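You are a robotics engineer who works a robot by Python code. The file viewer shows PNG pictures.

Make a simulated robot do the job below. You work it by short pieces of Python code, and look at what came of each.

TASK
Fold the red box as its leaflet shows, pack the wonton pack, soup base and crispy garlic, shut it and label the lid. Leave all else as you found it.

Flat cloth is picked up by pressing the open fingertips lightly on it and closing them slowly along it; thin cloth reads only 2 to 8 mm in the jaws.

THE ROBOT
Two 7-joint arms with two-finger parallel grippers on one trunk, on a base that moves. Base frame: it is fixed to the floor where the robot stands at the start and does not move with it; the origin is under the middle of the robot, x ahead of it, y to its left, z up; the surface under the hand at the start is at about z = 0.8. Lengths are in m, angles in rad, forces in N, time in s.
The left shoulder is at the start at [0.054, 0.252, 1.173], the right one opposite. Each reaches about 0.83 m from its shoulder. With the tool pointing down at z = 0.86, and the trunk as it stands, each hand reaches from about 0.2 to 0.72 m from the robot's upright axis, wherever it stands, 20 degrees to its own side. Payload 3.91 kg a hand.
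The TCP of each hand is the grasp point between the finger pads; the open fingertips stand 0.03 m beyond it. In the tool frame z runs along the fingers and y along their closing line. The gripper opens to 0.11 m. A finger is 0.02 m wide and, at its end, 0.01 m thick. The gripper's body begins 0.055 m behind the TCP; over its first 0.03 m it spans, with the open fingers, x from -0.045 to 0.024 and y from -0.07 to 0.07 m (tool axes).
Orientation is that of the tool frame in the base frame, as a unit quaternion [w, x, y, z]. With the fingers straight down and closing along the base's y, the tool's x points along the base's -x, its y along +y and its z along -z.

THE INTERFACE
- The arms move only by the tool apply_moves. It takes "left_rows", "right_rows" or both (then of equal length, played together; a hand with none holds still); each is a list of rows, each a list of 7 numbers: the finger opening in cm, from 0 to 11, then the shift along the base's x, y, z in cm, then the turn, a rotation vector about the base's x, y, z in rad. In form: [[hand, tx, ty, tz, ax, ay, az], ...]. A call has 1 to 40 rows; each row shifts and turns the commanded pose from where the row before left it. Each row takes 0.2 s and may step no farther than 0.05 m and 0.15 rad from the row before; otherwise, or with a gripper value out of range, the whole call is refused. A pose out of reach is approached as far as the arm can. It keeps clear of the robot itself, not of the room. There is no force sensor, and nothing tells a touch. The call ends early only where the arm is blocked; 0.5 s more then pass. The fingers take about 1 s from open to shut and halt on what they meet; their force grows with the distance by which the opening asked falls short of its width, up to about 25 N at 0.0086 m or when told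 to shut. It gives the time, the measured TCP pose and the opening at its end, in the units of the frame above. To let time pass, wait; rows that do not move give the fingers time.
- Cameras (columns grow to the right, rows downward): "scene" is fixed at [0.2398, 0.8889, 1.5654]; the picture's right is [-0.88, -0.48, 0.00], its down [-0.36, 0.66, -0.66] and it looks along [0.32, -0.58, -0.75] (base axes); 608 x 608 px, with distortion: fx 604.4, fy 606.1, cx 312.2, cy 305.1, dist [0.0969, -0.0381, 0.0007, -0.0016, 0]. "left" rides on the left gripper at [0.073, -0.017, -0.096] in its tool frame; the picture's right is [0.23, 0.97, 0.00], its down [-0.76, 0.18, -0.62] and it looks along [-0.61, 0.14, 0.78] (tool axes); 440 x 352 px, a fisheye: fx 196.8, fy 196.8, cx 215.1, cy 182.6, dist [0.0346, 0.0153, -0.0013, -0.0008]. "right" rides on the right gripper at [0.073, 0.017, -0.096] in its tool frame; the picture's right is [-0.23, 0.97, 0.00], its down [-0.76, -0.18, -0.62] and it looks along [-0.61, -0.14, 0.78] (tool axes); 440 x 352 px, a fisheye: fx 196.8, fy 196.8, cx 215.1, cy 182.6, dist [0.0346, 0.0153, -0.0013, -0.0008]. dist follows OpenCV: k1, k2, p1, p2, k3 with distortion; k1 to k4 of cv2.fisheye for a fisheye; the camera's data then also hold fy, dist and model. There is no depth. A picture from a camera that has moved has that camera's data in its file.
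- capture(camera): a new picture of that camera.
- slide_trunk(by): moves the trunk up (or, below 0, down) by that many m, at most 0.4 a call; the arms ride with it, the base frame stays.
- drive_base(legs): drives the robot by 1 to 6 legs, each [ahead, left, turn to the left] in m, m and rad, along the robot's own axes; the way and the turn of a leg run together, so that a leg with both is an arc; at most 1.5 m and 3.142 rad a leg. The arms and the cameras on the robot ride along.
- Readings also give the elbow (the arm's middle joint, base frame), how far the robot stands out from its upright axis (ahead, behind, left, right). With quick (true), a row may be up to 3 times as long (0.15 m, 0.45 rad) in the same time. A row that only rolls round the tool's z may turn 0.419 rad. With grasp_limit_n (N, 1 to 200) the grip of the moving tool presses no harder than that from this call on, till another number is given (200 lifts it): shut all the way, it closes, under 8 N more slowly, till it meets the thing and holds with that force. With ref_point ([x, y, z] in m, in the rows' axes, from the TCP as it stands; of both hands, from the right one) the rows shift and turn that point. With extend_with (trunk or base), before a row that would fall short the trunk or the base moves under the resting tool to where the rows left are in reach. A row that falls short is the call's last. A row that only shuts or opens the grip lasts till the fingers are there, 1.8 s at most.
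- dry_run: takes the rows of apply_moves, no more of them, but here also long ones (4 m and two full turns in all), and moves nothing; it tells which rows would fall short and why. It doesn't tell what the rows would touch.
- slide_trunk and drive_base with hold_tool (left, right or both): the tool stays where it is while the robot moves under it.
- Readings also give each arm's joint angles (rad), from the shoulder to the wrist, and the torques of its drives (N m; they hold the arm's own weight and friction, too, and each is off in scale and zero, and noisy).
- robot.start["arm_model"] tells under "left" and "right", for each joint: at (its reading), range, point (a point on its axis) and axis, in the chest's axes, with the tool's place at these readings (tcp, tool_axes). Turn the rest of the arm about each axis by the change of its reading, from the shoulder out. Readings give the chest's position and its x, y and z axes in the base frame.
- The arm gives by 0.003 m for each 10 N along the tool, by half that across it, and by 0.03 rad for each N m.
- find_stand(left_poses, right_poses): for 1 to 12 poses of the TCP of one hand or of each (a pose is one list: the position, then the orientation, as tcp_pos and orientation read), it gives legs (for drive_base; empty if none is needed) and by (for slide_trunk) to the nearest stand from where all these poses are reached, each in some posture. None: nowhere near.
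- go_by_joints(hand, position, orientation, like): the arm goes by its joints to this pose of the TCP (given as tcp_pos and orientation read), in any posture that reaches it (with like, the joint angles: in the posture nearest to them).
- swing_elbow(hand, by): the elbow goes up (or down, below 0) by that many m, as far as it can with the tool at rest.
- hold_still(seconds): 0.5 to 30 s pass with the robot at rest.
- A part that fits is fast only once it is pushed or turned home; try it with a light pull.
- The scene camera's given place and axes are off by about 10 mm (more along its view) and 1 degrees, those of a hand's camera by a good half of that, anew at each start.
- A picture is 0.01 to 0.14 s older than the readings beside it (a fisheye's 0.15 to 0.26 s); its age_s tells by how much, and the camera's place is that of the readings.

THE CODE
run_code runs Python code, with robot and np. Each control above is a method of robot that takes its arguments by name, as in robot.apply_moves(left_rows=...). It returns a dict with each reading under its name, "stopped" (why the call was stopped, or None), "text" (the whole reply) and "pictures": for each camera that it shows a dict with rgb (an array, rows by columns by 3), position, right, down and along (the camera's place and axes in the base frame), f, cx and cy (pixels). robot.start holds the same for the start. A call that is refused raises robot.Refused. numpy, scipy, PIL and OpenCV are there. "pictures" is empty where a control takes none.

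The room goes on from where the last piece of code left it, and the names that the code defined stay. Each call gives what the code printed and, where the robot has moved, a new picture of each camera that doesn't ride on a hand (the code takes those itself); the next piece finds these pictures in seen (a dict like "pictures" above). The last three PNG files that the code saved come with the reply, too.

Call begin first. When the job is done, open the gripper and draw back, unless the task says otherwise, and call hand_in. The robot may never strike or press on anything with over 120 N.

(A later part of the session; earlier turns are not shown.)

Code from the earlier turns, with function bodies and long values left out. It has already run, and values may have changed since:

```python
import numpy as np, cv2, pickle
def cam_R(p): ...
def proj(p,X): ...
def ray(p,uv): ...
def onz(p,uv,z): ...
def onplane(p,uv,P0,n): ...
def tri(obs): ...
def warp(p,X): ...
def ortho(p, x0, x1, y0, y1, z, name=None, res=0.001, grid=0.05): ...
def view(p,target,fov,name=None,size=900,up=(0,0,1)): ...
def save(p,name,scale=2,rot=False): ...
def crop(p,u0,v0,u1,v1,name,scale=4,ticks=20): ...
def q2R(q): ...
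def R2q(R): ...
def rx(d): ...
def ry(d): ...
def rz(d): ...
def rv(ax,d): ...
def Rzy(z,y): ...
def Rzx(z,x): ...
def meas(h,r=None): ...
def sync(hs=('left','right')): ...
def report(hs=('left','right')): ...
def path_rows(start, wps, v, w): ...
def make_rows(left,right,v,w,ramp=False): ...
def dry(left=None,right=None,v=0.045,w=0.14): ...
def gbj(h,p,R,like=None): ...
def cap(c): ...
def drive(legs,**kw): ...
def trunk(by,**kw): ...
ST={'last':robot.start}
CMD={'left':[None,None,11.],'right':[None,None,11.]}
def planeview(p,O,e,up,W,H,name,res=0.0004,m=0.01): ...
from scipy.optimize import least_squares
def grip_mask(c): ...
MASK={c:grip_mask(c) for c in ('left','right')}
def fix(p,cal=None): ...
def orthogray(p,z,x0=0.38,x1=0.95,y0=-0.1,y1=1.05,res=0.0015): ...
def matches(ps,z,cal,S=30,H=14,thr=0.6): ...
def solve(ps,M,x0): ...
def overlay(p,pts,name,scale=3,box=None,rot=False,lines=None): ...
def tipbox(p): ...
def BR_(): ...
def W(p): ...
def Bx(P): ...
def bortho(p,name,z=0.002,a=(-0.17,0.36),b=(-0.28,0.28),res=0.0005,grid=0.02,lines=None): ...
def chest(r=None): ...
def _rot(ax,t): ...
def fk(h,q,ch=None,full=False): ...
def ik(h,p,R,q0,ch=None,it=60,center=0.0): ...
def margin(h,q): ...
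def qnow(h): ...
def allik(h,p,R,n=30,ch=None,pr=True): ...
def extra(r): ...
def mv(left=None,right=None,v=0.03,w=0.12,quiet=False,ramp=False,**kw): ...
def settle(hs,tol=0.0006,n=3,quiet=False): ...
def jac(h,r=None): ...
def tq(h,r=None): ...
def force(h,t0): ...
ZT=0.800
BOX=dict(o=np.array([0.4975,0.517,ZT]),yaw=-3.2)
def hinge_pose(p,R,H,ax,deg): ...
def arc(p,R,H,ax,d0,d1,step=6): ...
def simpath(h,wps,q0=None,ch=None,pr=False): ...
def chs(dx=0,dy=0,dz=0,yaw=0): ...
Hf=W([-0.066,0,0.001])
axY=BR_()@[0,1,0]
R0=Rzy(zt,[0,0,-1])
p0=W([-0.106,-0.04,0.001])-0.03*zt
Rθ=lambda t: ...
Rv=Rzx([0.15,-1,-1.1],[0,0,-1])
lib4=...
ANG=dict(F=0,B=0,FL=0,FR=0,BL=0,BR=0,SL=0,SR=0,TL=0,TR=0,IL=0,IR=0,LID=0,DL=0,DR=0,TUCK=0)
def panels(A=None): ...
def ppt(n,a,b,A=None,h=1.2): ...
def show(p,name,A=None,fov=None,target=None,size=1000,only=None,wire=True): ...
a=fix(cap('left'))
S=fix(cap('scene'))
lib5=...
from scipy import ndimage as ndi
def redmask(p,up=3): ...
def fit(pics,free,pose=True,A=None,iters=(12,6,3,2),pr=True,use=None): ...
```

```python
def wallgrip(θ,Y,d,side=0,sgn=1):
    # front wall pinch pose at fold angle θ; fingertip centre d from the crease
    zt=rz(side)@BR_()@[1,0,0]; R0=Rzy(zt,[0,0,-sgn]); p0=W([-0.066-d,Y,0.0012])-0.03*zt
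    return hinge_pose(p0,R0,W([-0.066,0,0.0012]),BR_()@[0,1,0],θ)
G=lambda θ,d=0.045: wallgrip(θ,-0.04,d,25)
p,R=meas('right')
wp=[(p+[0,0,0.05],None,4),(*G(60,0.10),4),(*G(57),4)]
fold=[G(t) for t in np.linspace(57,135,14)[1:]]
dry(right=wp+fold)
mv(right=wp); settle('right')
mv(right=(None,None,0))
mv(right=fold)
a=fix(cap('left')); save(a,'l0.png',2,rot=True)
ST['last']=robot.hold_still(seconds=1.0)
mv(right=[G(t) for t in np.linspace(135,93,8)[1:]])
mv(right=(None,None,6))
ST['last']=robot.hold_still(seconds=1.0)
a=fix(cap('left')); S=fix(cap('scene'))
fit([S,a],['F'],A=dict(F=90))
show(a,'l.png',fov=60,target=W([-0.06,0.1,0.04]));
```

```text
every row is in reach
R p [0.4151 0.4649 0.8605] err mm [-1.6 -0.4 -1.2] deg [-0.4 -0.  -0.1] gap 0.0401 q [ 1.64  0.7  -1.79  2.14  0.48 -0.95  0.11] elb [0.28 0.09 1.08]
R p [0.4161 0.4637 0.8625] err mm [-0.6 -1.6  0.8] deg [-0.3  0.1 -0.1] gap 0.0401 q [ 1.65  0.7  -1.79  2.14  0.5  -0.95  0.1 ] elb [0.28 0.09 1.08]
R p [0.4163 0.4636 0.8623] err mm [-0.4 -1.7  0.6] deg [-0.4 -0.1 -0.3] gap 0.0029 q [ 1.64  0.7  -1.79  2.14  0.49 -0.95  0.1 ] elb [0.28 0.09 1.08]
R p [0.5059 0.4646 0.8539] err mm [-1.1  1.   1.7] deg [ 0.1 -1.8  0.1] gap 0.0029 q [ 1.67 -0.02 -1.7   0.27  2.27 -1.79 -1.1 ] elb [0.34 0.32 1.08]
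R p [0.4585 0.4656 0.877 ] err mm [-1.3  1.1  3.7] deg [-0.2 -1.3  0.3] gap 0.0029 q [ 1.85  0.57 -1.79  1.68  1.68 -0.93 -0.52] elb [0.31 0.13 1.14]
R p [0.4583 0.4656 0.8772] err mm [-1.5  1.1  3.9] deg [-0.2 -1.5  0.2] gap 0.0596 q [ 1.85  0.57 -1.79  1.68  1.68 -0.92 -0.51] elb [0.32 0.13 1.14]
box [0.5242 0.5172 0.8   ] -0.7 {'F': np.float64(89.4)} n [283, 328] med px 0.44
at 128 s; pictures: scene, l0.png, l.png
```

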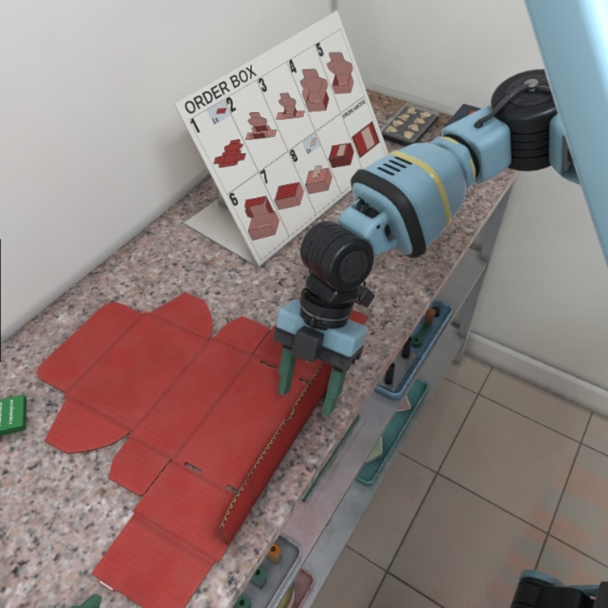

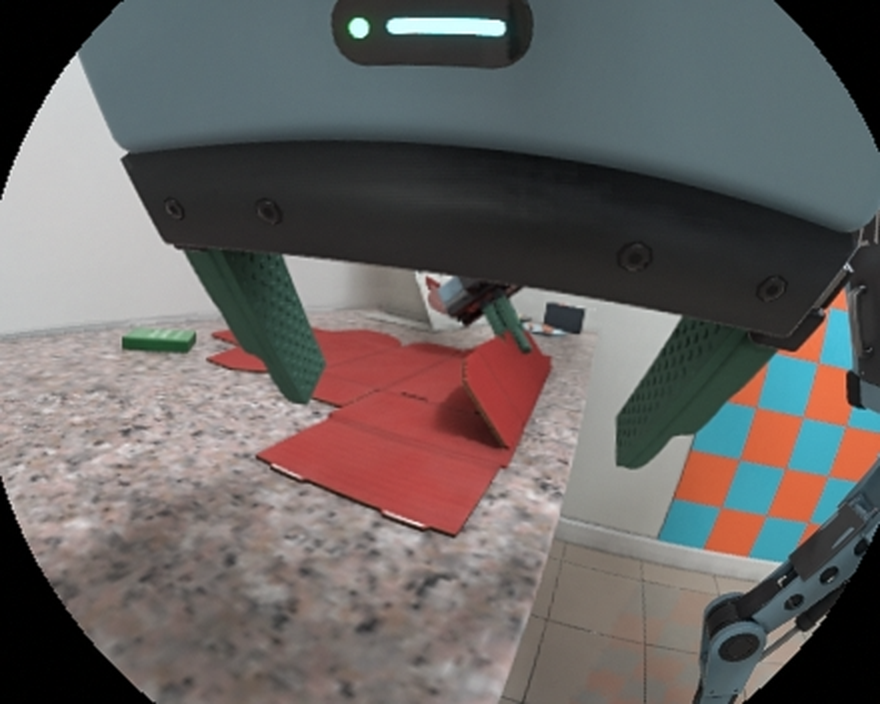

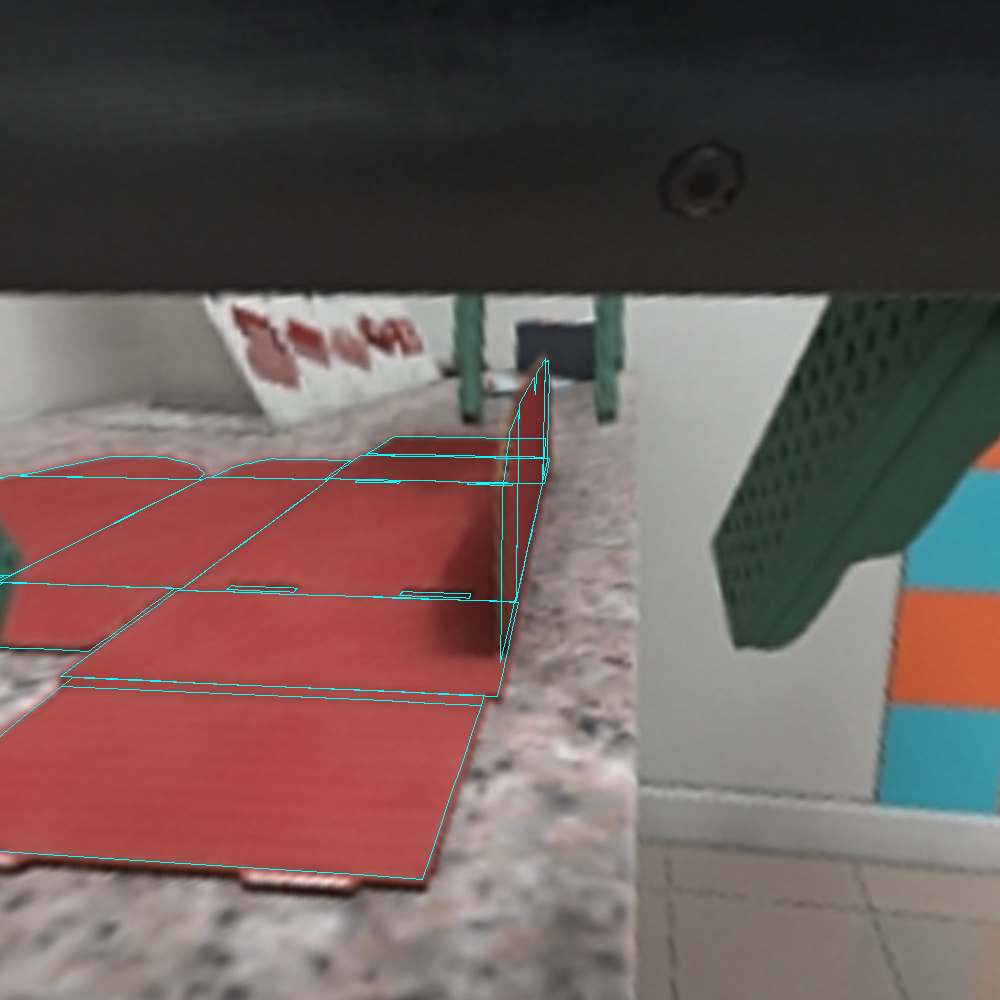

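```python
ST['last']=robot.hold_still(seconds=20)
a=fix(cap('left')); S=fix(cap('scene'))
fit([S,a],['F'])
sync(['right'])
G=lambda θ,d=0.035: wallgrip(θ,-0.02,d,20)
mv(right=(*G(90),4)); settle('right')
mv(right=(None,None,0))
p,R=G(90)
mv(right=(p+[0,0,0.04],R),v=0.01)
ST['last']=robot.hold_still(seconds=1)
a=fix(cap('left')); S=fix(cap('scene'))
show(a,'l.png',fov=90,target=W([0.1,0.1,0.04]),wire=False);
```

```text
box [0.5242 0.5172 0.8   ] -0.69 {'F': np.float64(89.3)} n [283, 328] med px 0.46
R p [0.4583 0.4876 0.8644] err mm [ 0.4 -0.1  0. ] deg [ 0.4  0.  -0.3] gap 0.0403 q [ 1.86  0.47 -1.83  1.66  1.59 -0.94 -0.4 ] elb [0.33 0.16 1.13]
R p [0.4596 0.4854 0.8643] err mm [ 1.7 -2.3 -0.1] deg [ 0.3 -0.   0.3] gap 0.0403 q [ 1.86  0.48 -1.82  1.66  1.59 -0.95 -0.42] elb [0.33 0.16 1.14]
R p [0.4587 0.4858 0.8644] err mm [ 0.8 -1.9  0. ] deg [ 0.4 -0.1  0.2] gap 0.0027 q [ 1.86  0.47 -1.82  1.65  1.59 -0.95 -0.42] elb [0.33 0.16 1.13]
R p [0.4599 0.4869 0.902 ] err mm [ 2.  -0.8 -2.4] deg [ 0.3 -0.   0.3] gap 0.0024 q [ 1.92  0.49 -1.8   1.69  1.64 -1.   -0.4 ] elb [0.33 0.15 1.16]
at 154 s; pictures: scene, l.png
```

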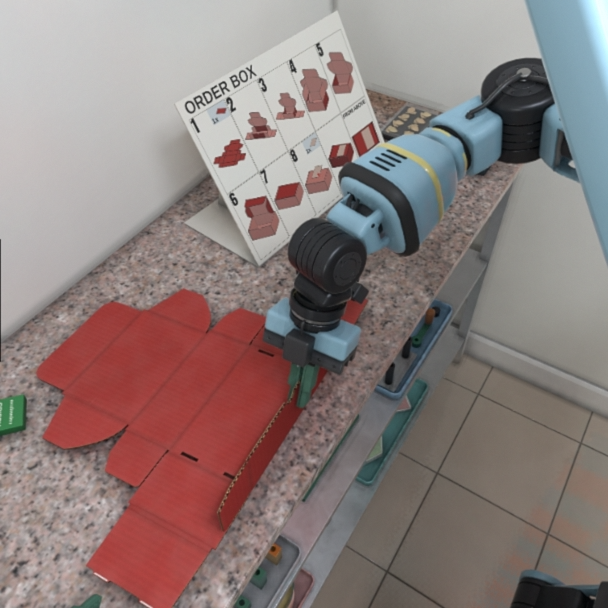

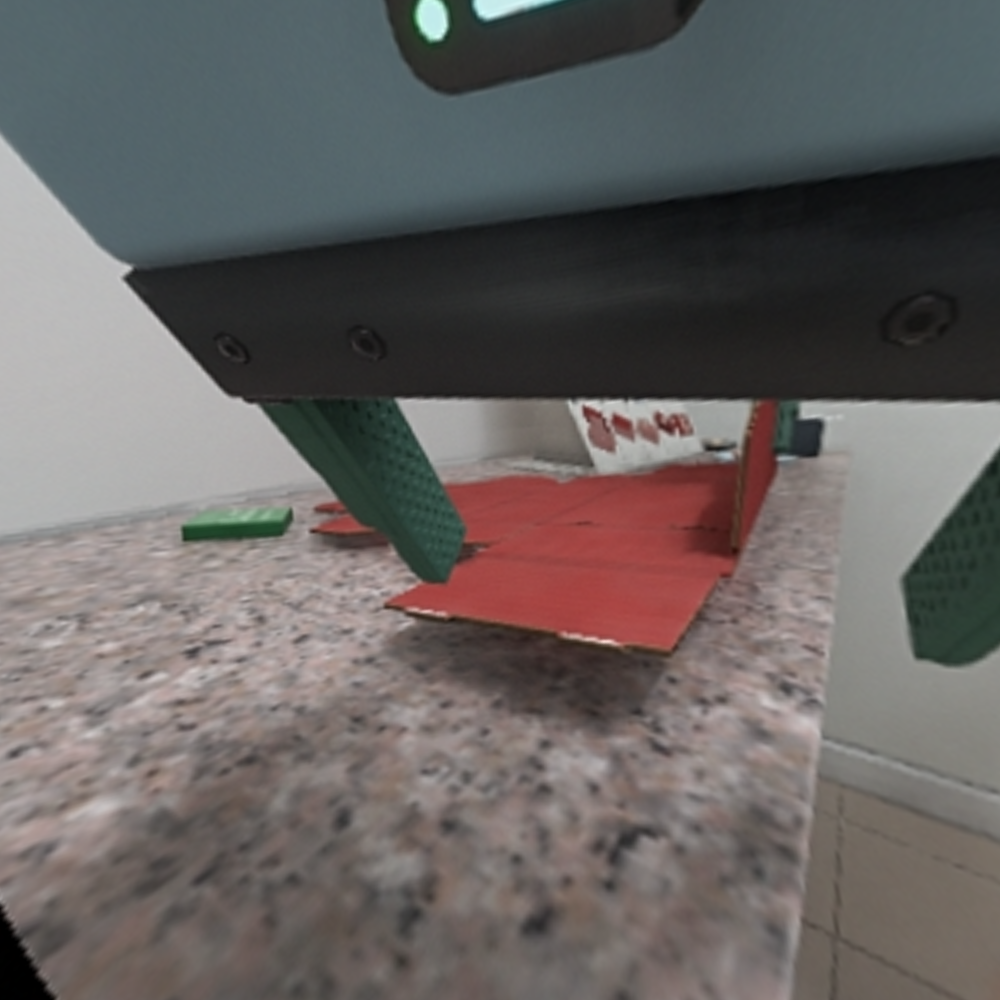

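```python
Rv2=Rzx([0.35,-1,-1.0],[0,0,-1])
mv(left=[([0.50,0.90,0.90],Rv),([0.60,0.87,0.88],Rv2)])
p,R=G(82)
mv(right=(p+[0,0,0.07],R),v=0.01)
ST['last']=robot.hold_still(seconds=1)
a=fix(cap('left')); S=fix(cap('scene'))
save(a,'l.png',2.5,rot=True)
```

```text
L p [0.5986 0.868  0.8803] err mm [-1.4 -2.   0.3] deg [-0.1 -0.   0.2] gap 0.1101 q [ 1.59  0.81 -1.4   0.95  2.25 -1.07 -1.42] elb [0.25 1.01 1.09]
R p [0.4506 0.4856 0.9334] err mm [ 1.5 -2.3 -0.4] deg [0.4 0.3 0.3] gap 0.0024 q [ 1.99  0.54 -1.8   1.85  1.48 -0.98 -0.25] elb [0.32 0.14 1.18]
at 158 s; pictures: scene, l.png
```

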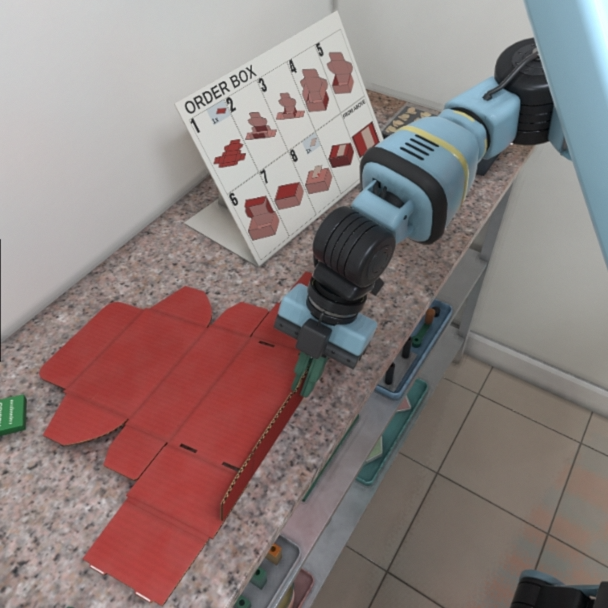

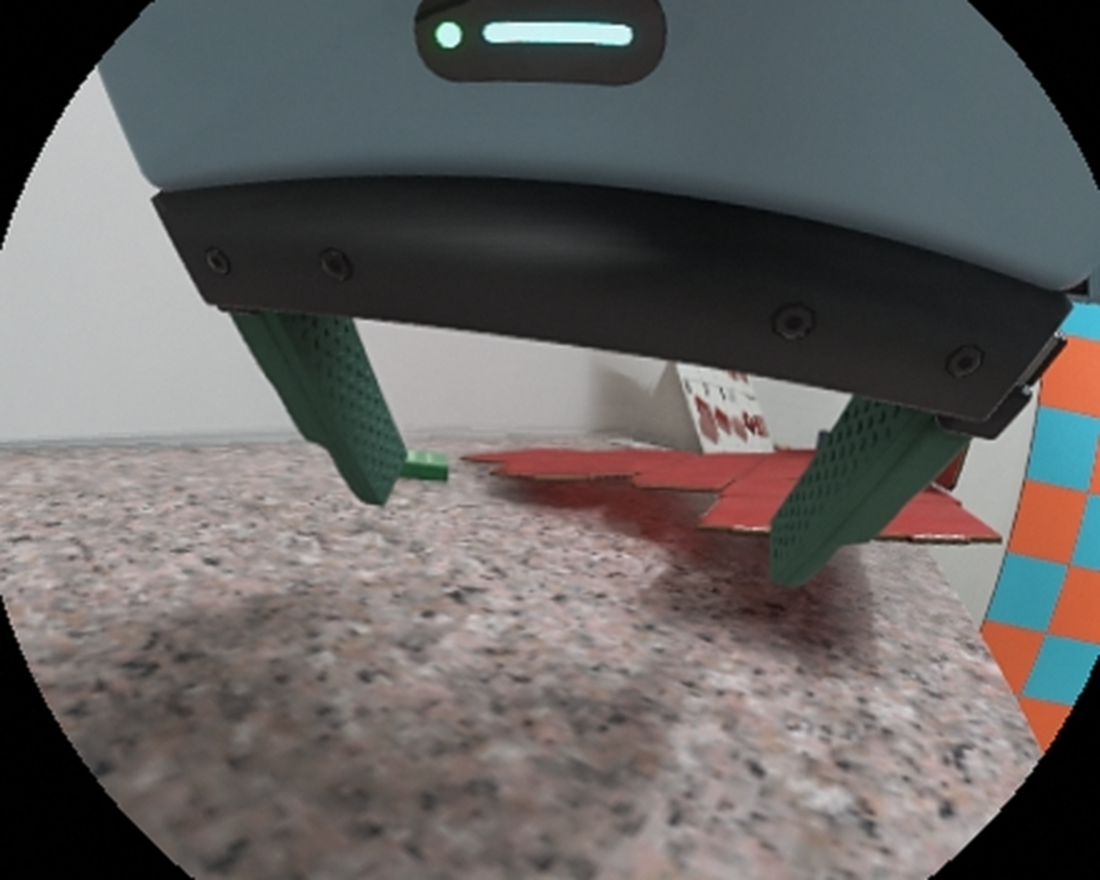

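```python
def BR_(): return rz(BOX['yaw'])@ry(BOX.get('pitch',0))@rx(BOX.get('roll',0))
BOX0=dict(BOX); BOX0['o']=BOX['o'].copy(); ANG0=dict(ANG)
def fit3(pics,free,iters=(8,4,2),prior=0.02):
    up=3; A=dict(ANG); D=[]
    for p in pics:
        m=redmask(p,up); D.append((ndi.distance_transform_edt(1-m)-ndi.distance_transform_edt(m))/up)
    x=np.r_[BOX['o']*1000,BOX['yaw'],BOX.get('pitch',0),BOX.get('roll',0),[A[k] for k in free]]; x0=x.copy(); NS={}
    def setx(x):
        BOX['o']=x[:3]/1000; BOX['yaw'],BOX['pitch'],BOX['roll']=x[3:6]
        for k,v in zip(free,x[6:]): A[k]=v
        return {k:v for k,v in panels(A).items() if not k.startswith('slot')}
    def samples(P):
        S=[]
        for k,L in P.items():
            for i in range(len(L)-1):
                n=NS.setdefault((k,i),max(1,int(np.linalg.norm(L[i+1]-L[i])/0.006))); t=(np.arange(n)[:,None]+0.5)/n; S.append(L[i]*(1-t)+L[i+1]*t)
        return np.concatenate(S)
    for sc in iters:
        P=setx(x); S=samples(P); sel=[]
        for p,sd in zip(pics,D):
            H,Wd=sd.shape; m=np.zeros((H,Wd),np.uint8)
            for k,L in P.items():
                LL=np.concatenate([np.linspace(L[i],L[i+1],8) for i in range(len(L)-1)]); uv=proj(p,LL); uv=uv[uv[:,0]>-3000]
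                if len(uv)>2: cv2.fillPoly(m,[np.round((uv+0.5)*up-0.5).astype(np.int32)],1)
            m=cv2.morphologyEx(m,cv2.MORPH_CLOSE,np.ones((9,9),np.uint8)); dm=ndi.distance_transform_edt(m)
            uv=(proj(p,S)+0.5)*up-0.5; ok=(uv[:,0]>6)&(uv[:,0]<Wd-7)&(uv[:,1]>6)&(uv[:,1]<H-7)
            ii=np.where(ok)[0]; u=np.round(uv[ii]).astype(int); ok2=(dm[u[:,1],u[:,0]]<2.5)&(np.abs(sd[u[:,1],u[:,0]])<3*sc)
            if p['cam']!='scene' and p.get('gap',1)>0.1: ok2&=MASK[p['cam']][u[:,1]//up,u[:,0]//up]>0
            sel.append(ii[ok2])
        def res(x):
            S=samples(setx(x)); r=[]
            for p,sd,ii in zip(pics,D,sel):
                uv=(proj(p,S[ii])+0.5)*up-0.5; r.append(ndi.map_coordinates(sd,[uv[:,1],uv[:,0]],order=1,mode='nearest')+0.5)
            return np.r_[np.concatenate(r),(x-x0)*prior]
        s=least_squares(res,x,loss='cauchy',f_scale=sc/2,max_nfev=25,jac=lambda x:np.stack([(res(x+0.3*e_)-res(x-0.3*e_))/0.6 for e_ in np.eye(len(x))],1)); x=s.x
    setx(x); ANG.update(A); print(x.round(1),free,'med px %.2f'%np.median(np.abs(s.fun)))
BOX['o']=BOX['o']+[0,0,0.055]; BOX['pitch']=10; ANG['F']=72
fit3([S,a],['F','B','LID','SL','SR'])
print('tuck tip',ppt('TUCK',342,0),'dust',ppt('DL',220,160),ppt('DL',200,160),'ear',ppt('BL',100,161),'side',ppt('IL',60,261))
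show(a,'l.png',fov=80,target=W([0.1,0.1,0.0])); show(S,'s.png');
```

```text
[523.2 516.4 859.   -0.6  11.1  -0.1  79.4   1.5   0.3   0.1  -0.2] ['F', 'B', 'LID', 'SL', 'SR'] med px 0.23
tuck tip [0.86051782 0.5130309  0.80261708] dust [0.74163854 0.67420919 0.82193739] [0.72189957 0.6744036  0.82515225] ear [0.6232566  0.67637562 0.84147986] side [0.58483634 0.77675965 0.84829654]
at 158 s; pictures: l.png, s.png
```

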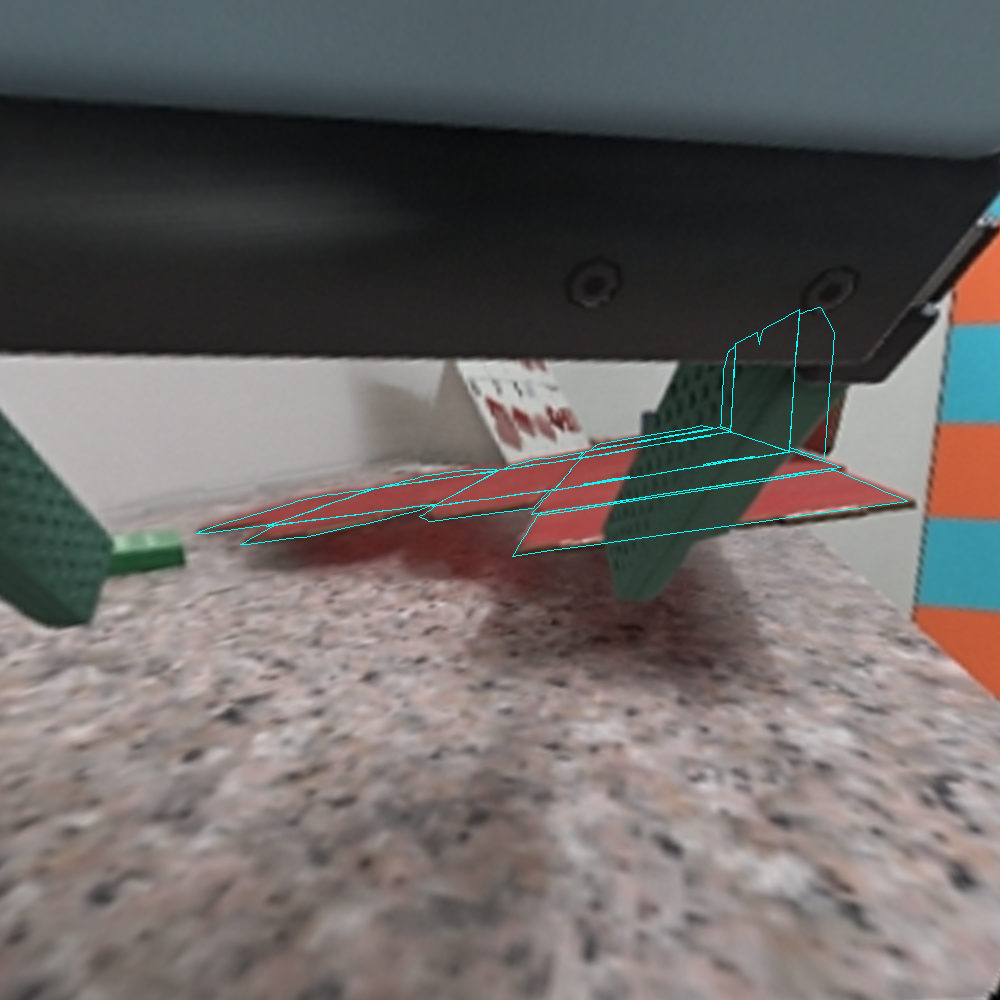

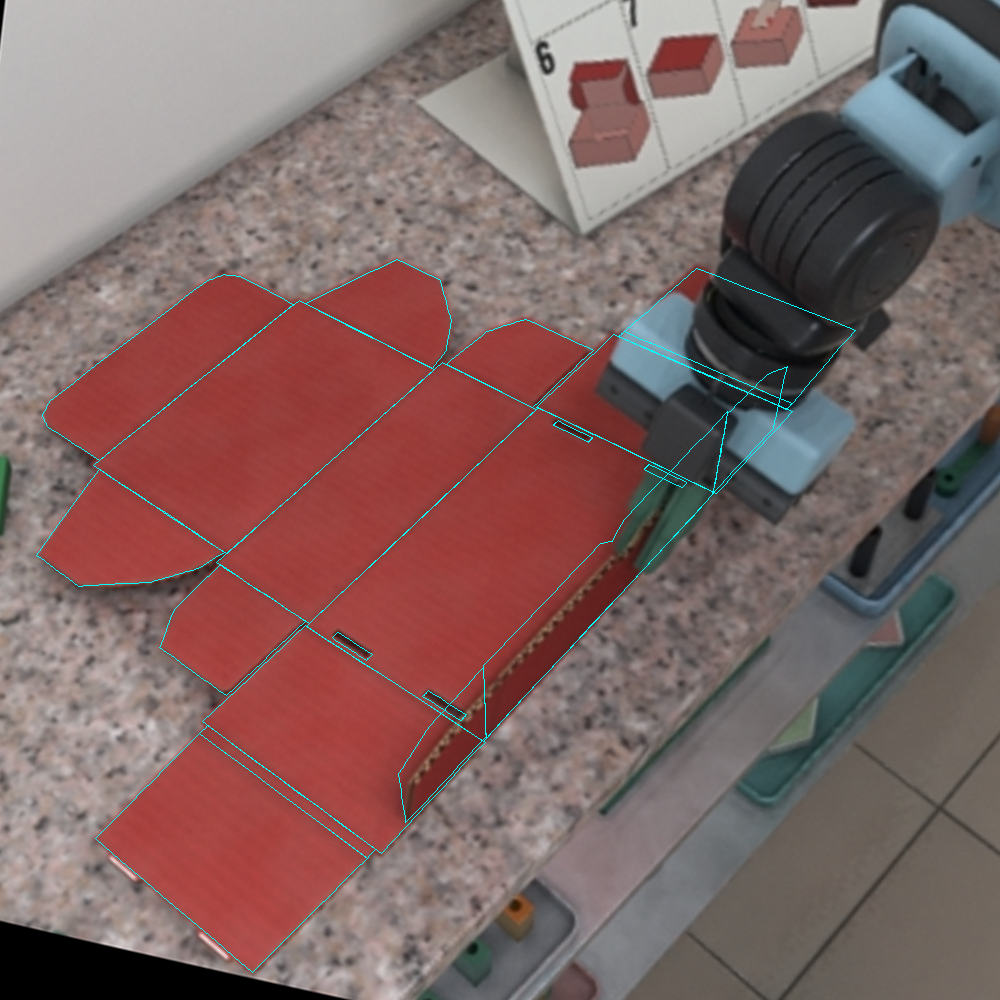

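```python
BOX.clear(); BOX.update(o=np.array([0.505,0.517,ZT]),yaw=-1.0); ANG.update(ANG0)
def pushB(θ,d=0.078,Y=0.083,off=0.013,pitch=8,yaw=0):
    t=np.radians(θ); tip=W([0.066+d*np.cos(t)+off*np.sin(t),Y,0.0012+d*np.sin(t)-off*np.cos(t)])
    zt=BR_()@rz(-yaw)@np.array([0,-np.cos(np.radians(pitch)),-np.sin(np.radians(pitch))])
    return tip-0.03*zt,Rzx(zt,[0,0,1])
def armclear(h,q,ch=None):
    p,R,pts,ax=fk(h,q,ch,True); w=pts[5]; e_=pts[3]; u=(e_-w)/np.linalg.norm(e_-w)
    return min(w[2]-0.055,(w+0.12*u)[2]-0.075)-ZT
for dx in (0.08,0.12,0.16):
  for dy in (0,0.08):
    ch=chs(dx,dy); path=[pushB(t) for t in (45,60,75,90,105,120,134)]
    qs=allik('left',*path[0],n=10,ch=ch,pr=False)
    for q in qs[:3]:
        s=simpath('left',path,q,ch); print(dx,dy,q.round(2),np.round(s[:3],3),round(armclear('left',q,ch),3))
print(qnow('left'))
```

```text
0.08 0 [ 1.28  0.36 -1.02  0.75 -0.68  1.25 -1.84] [0.714 0.    0.189] 0.023
0.08 0 [ 1.46  0.4  -1.56  0.75 -0.15  1.18 -2.02] [0.714 0.    0.189] 0.023
0.08 0 [ 1.19  0.28 -0.68  0.75  2.13 -1.35  1.39] [0.625 0.    0.189] 0.023
0.08 0.08 [ 1.49  0.26 -1.65  0.73 -0.06  1.05 -2.04] [0.666 0.    0.193] 0.023
0.08 0.08 [ 1.29  0.22 -1.03  0.73 -0.73  1.14 -1.81] [0.617 0.    0.193] 0.023
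0.08 0.08 [ 1.21  0.16 -0.76  0.73  2.12 -1.22  1.41] [0.531 0.    0.193] 0.023
0.12 0 [ 1.42  0.55 -1.54  1.06 -0.18  1.02 -2.02] [0.875 0.    0.136] 0.023
0.12 0 [ 1.16  0.48 -0.99  1.06 -0.71  1.13 -1.76] [0.875 0.    0.136] 0.023
0.12 0 [ 1.06  0.4  -0.72  1.06  2.16 -1.23  1.48] [0.73  0.    0.136] 0.023
0.12 0.08 [ 1.47  0.41 -1.65  1.05 -0.07  0.88 -2.06] [0.812 0.    0.138] 0.023
0.12 0.08 [ 1.18  0.35 -1.03  1.05 -0.77  1.01 -1.72] [0.744 0.    0.138] 0.023
0.12 0.08 [ 1.09  0.28 -0.81  1.04  2.14 -1.09  1.5 ] [0.646 0.    0.138] 0.023
0.16 0 [ 1.37  0.66 -1.52  1.28 -0.21  0.9  -2.02] [0.731 0.    0.114] 0.023
0.16 0 [ 1.07  0.58 -0.98  1.28 -0.73  1.03 -1.72] [0.731 0.    0.114] 0.023
0.16 0 [ 0.96  0.5  -0.74  1.28  2.19 -1.13  1.53] [0.731 0.    0.114] 0.023
0.16 0.08 [ 1.44  0.51 -1.65  1.27 -0.08  0.75 -2.08] [0.739 0.    0.115] 0.023
0.16 0.08 [ 1.1   0.44 -1.03  1.27 -0.81  0.9  -1.66] [0.739 0.    0.115] 0.023
0.16 0.08 [ 1.    0.37 -0.84  1.27  2.13 -0.99  1.57] [0.735 0.    0.115] 0.021
[ 1.585  0.813 -1.395  0.949  2.25  -1.066 -1.419]
at 158 s; pictures: none, as the robot has not moved
```

```python
mv(left=([0.56,0.90,0.95],Rv2))
drive([[0.12,0,0]],hold_tool='right')
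p,R=wallgrip(98,-0.02,0.035,20)
mv(right=(p+[0,0,0.14],R),v=0.012)
def Rside(pitch,roll=0): return Rzx(BR_()@[0,-np.cos(np.radians(pitch)),-np.sin(np.radians(pitch))],[0,0,1])@rz(roll)
wp=[([0.66,0.88,0.95],Rside(35,-120),0),(None,Rside(35,-60),0),(None,Rside(30),0)]
dry(left=wp); simpath('left',[(np.array([0.66,0.88,0.95]),w_[1]) for w_ in wp],pr=True);
```

```text
L p [0.5575 0.8987 0.9511] err mm [-2.5 -1.3  1.1] deg [0.1 0.  0.2] gap 0.1101 q [ 1.68  1.04 -1.42  1.24  2.24 -1.09 -1.28] elb [0.2  1.06 1.12]
None [0.0819, 0.5353, 0.001] [0.663, 0.28, 0.596, 0.485]
L p [0.6768 0.8978 0.9515] err mm [0. 0. 0.] deg [0. 0. 0.] gap 0.1101 q [ 1.69  1.04 -1.42  1.24  2.24 -1.09 -1.28] elb [0.33 1.06 1.12]
R p [0.4475 0.4849 0.9319] err mm [0. 0. 0.] deg [0. 0. 0.] gap 0.0024 q [ 2.01  0.6  -1.85  2.28  1.22 -1.03  0.19] elb [0.43 0.12 1.18]
R p [0.4492 0.4865 1.0046] err mm [ 1.9 -1.2  0.8] deg [ 0.  -0.2 -0. ] gap 0.0024 q [ 2.11  0.61 -1.7   2.14  1.8  -1.12 -0.05] elb [0.43 0.12 1.21]
left hand would fall short: row 2, 3 (row 2: joint 7 at its end (1 is at the shoulder); short by 0.0 m and 0.576 rad; another posture of the arm reaches the last pose; with extend_with the robot looks for a place from which the rows are in reach)
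[0.66 0.88 0.95] [ 1.47  0.86 -1.    1.    2.17 -1.53 -2.62] 0.0
[0.66 0.88 0.95] [ 1.02  0.58  0.01  1.38  1.6  -1.96 -2.95] 0.0665
[0.66 0.88 0.95] [ 0.92  0.67 -0.01  2.09  1.72 -1.56 -2.95] 0.238
at 164 s; pictures: scene
```

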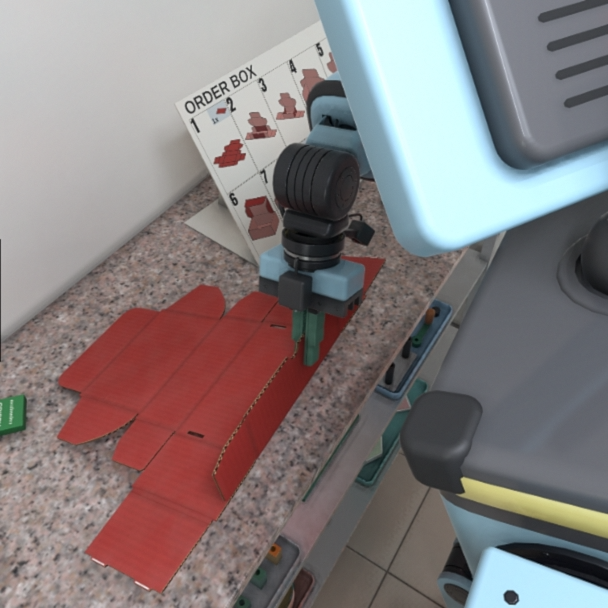

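```python
wp=[([0.66,0.86,0.95],Rside(35,120),0),(None,Rside(35,60),0),(None,Rside(25),0),([0.645,0.76,0.87],Rside(18),0)]
r=dry(left=wp)
mv(left=wp)
a=fix(cap('left')); S=fix(cap('scene'))
BOXF=dict(BOX); BOXF['o']=BOX['o'].copy()
BOX.update(o=np.array([0.50,0.517,0.8+0.117]),pitch=20); ANG['F']=78
fit3([S,a],['B','LID'],iters=(14,8,4,2))
print('tuck tip',ppt('TUCK',342,0),'hinge',ppt('B',144,100),'dust',ppt('DL',200,160),'ear',ppt('BL',125,161),'side',ppt('IL',60,261))
overlay(a,None,'l.png',2.5,lines=list(panels().values())); show(S,'s.png');
```

```text
every row is in reach
L p [0.6457 0.7567 0.8686] err mm [ 0.7 -3.3 -1.4] deg [-0.2 -0.2 -0.2] gap 0.0000 q [ 1.32  0.73 -1.15  1.04  2.5  -1.26  1.38] elb [0.36 0.99 1.02]
[501.7 517.8 919.2  -1.2  21.4  -0.6   1.4   0.2] ['B', 'LID'] med px 0.30
tuck tip [0.82311101 0.51087786 0.80244577] hinge [0.63868886 0.614852   0.8686413 ] dust [0.69245737 0.67370981 0.8491296 ] ear [0.62195342 0.67622293 0.87460239] side [0.5627719  0.77751456 0.89610453]
at 170 s; pictures: scene, l.png, s.png
```

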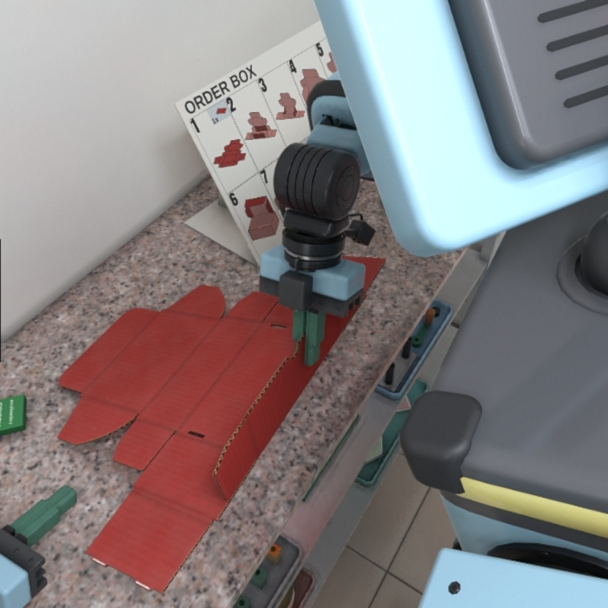

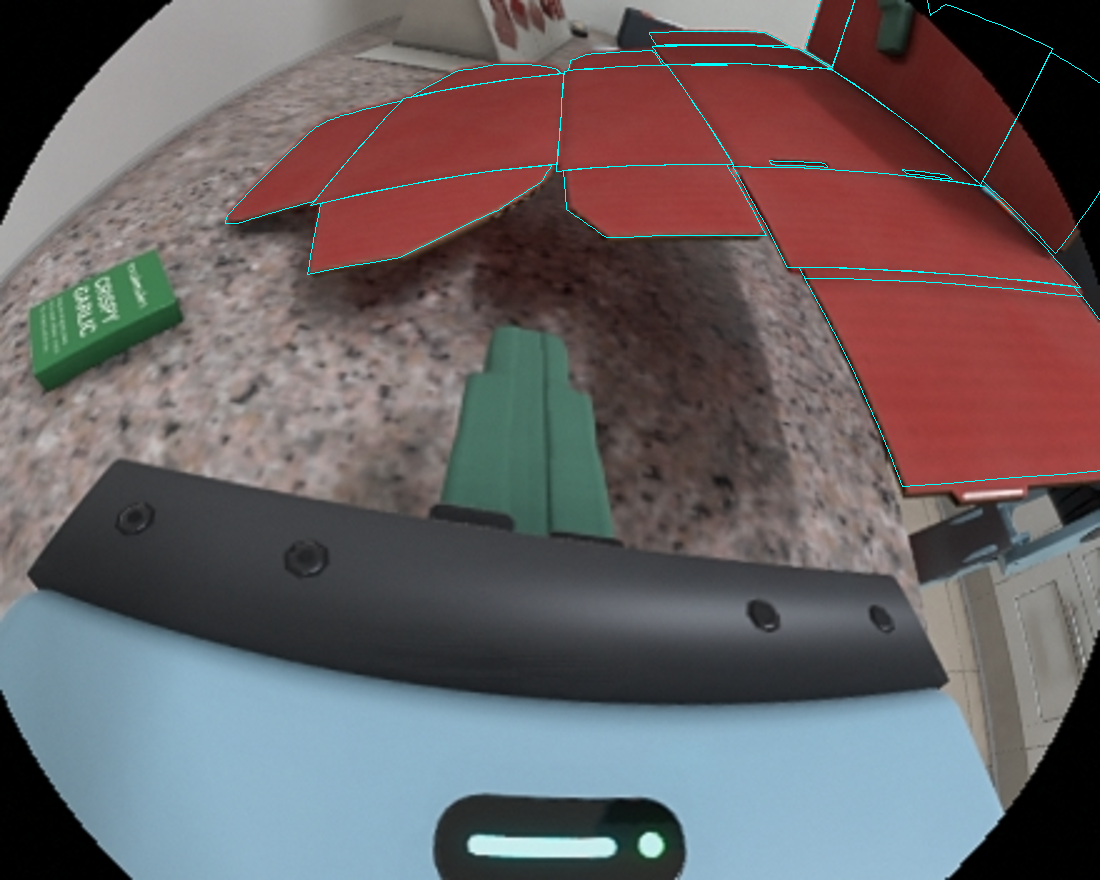

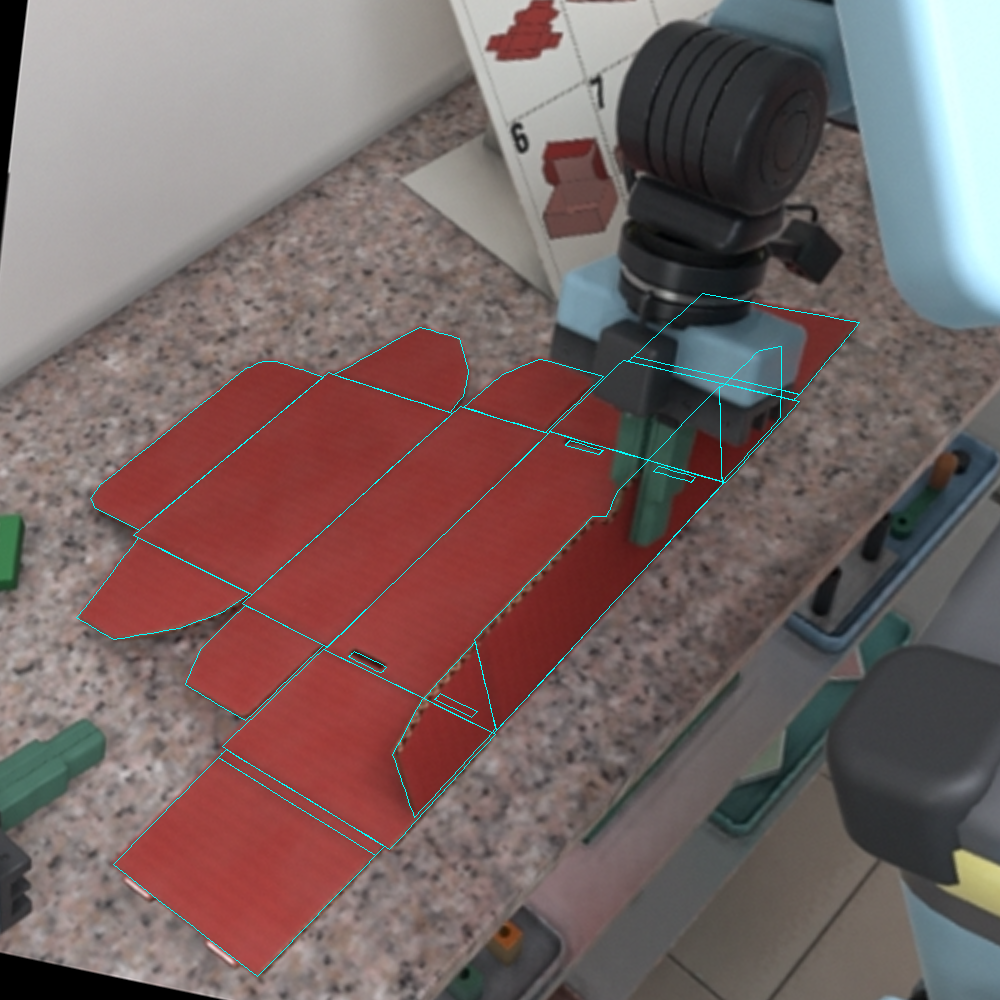

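```python
BOX.clear(); BOX.update(o=np.array([0.505,0.5178,ZT]),yaw=-1.1)
Rp=Rside(11); zt=Rp[:,2]
tip=np.array([0.646,0.598,0.839])
mv(left=[(tip-0.03*zt+[0,0.09,0],Rp)]); settle('left')
mv(left=[(tip-0.03*zt,Rp)],v=0.015)
a=fix(cap('left')); save(a,'l0.png',2)
p1,R1=wallgrip(90,-0.02,0.035,20); p2,R2=wallgrip(78,-0.02,0.035,20)
mv(right=(p1+[0,0,0.065],R1),v=0.012)
mv(right=(p2+[0,0,0.002],R2),left=(tip-0.03*zt+[0.002,0,0.006],Rp),v=0.012)
a=fix(cap('left')); save(a,'l.png',2)
```

```text
L p [0.6458 0.7152 0.8431] err mm [-0.8 -2.2 -1.6] deg [ 0.2 -0.1 -0.1] gap 0.0000 q [ 1.23  0.58 -1.05  0.91  2.5  -1.3   1.3 ] elb [0.36 0.95 0.99]
L p [0.6482 0.7166 0.8454] err mm [ 1.6 -0.8  0.7] deg [-0.3  0.   0.1] gap 0.0000 q [ 1.23  0.59 -1.04  0.92  2.5  -1.29  1.3 ] elb [0.36 0.95 0.99]
L p [0.6478 0.6259 0.8459] err mm [ 1.2 -1.5  1.2] deg [ 0.3  0.2 -0.3] gap 0.0000 q [ 1.23  0.47 -1.06  1.    2.42 -1.13  1.39] elb [0.38 0.91 0.98]
R p [0.4386 0.4891 0.93  ] err mm [0.2 0.3 0.6] deg [ 0.1 -0.  -0.1] gap 0.0024 q [ 2.01  0.58 -1.84  2.23  1.4  -1.01  0.12] elb [0.44 0.13 1.18]
L p [0.6514 0.6265 0.8534] err mm [ 2.8 -0.9  2.7] deg [ 0.3  0.2 -0.3] gap 0.0000 q [ 1.23  0.48 -1.05  1.01  2.42 -1.13  1.4 ] elb [0.38 0.92 0.98]
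R p [0.4259 0.4894 0.8659] err mm [0.6 0.3 0.9] deg [ 0.2 -0.4 -0. ] gap 0.0024 q [ 1.87  0.54 -1.97  2.31  0.85 -1.04  0.38] elb [0.44 0.14 1.13]
at 178 s; pictures: scene, l0.png, l.png
```

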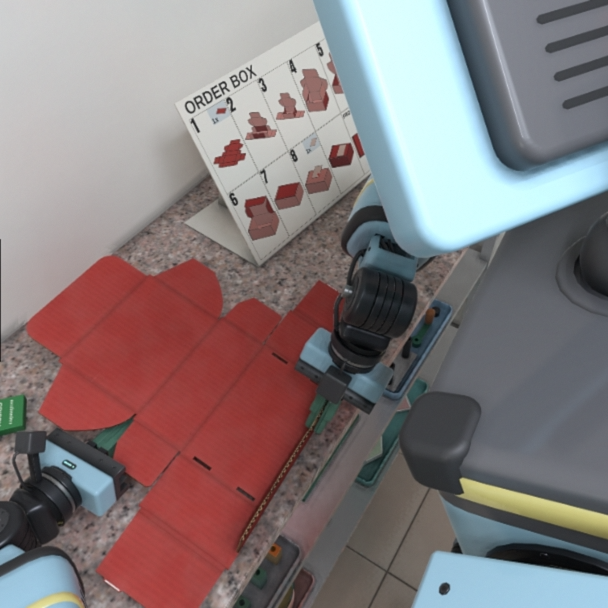

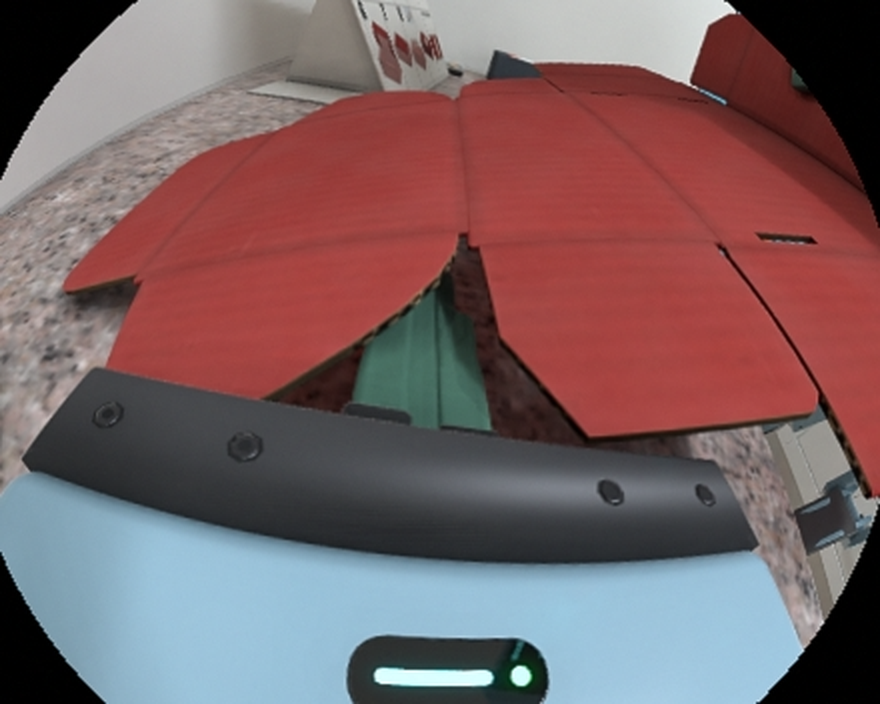

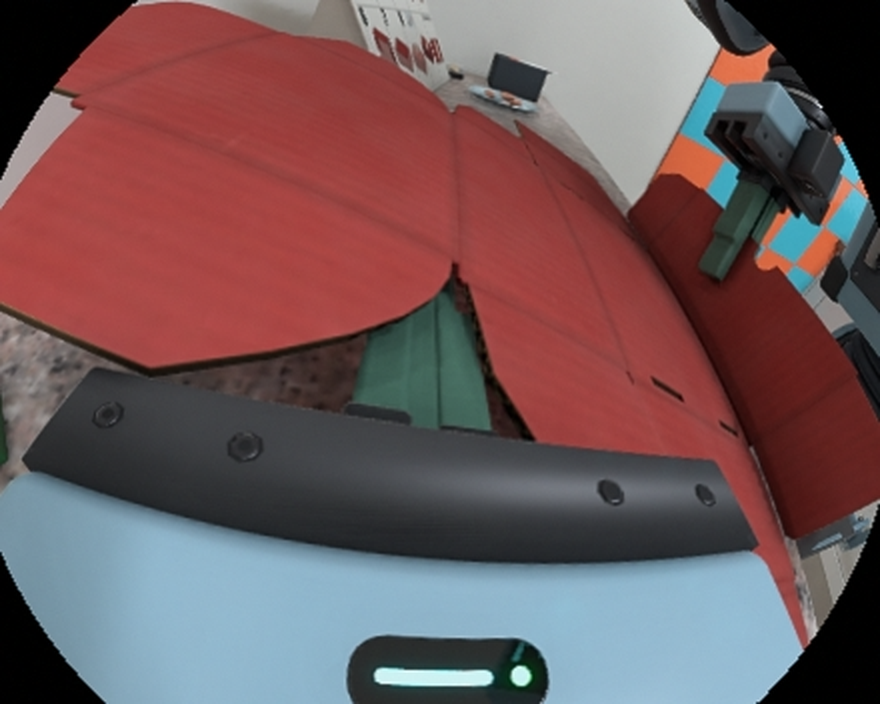

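```python
mv(right=(None,None,4))
p,R=meas('right')
mv(right=(CMD['right'][0]-0.06*R[:,2],None,4))
a=fix(cap('left')); S=fix(cap('scene'))
BOXF=dict(BOX); BOXF['o']=BOX['o'].copy()
BOX.update(o=np.array([0.503,0.518,0.8+0.018]),pitch=-16); ANG.update(F=88,B=0,LID=0)
fit3([S,a],['F','B','LID'],iters=(8,4,2))
print(ppt('base',-66,0))
show(S,'s.png');overlay(a,None,'l.png',2.5,lines=list(panels().values()))
```

```text
R p [0.4269 0.4903 0.8655] err mm [1.6 1.2 0.5] deg [ 0.1  0.  -0.1] gap 0.0395 q [ 1.87  0.54 -1.97  2.3   0.86 -1.03  0.38] elb [0.43 0.13 1.13]
R p [0.4122 0.4692 0.9221] err mm [-1.   0.5  2. ] deg [ 0.1  0.  -0.1] gap 0.0395 q [ 1.99  0.64 -1.9   2.44  1.   -1.09  0.36] elb [0.43 0.11 1.17]
[500.3 518.7 835.1  -1.1 -11.7   6.2 170.4  -9.8   7.4] ['F', 'B', 'LID'] med px 0.42
[0.43545797 0.51981147 0.82289922]
at 180 s; pictures: scene, s.png, l.png
```

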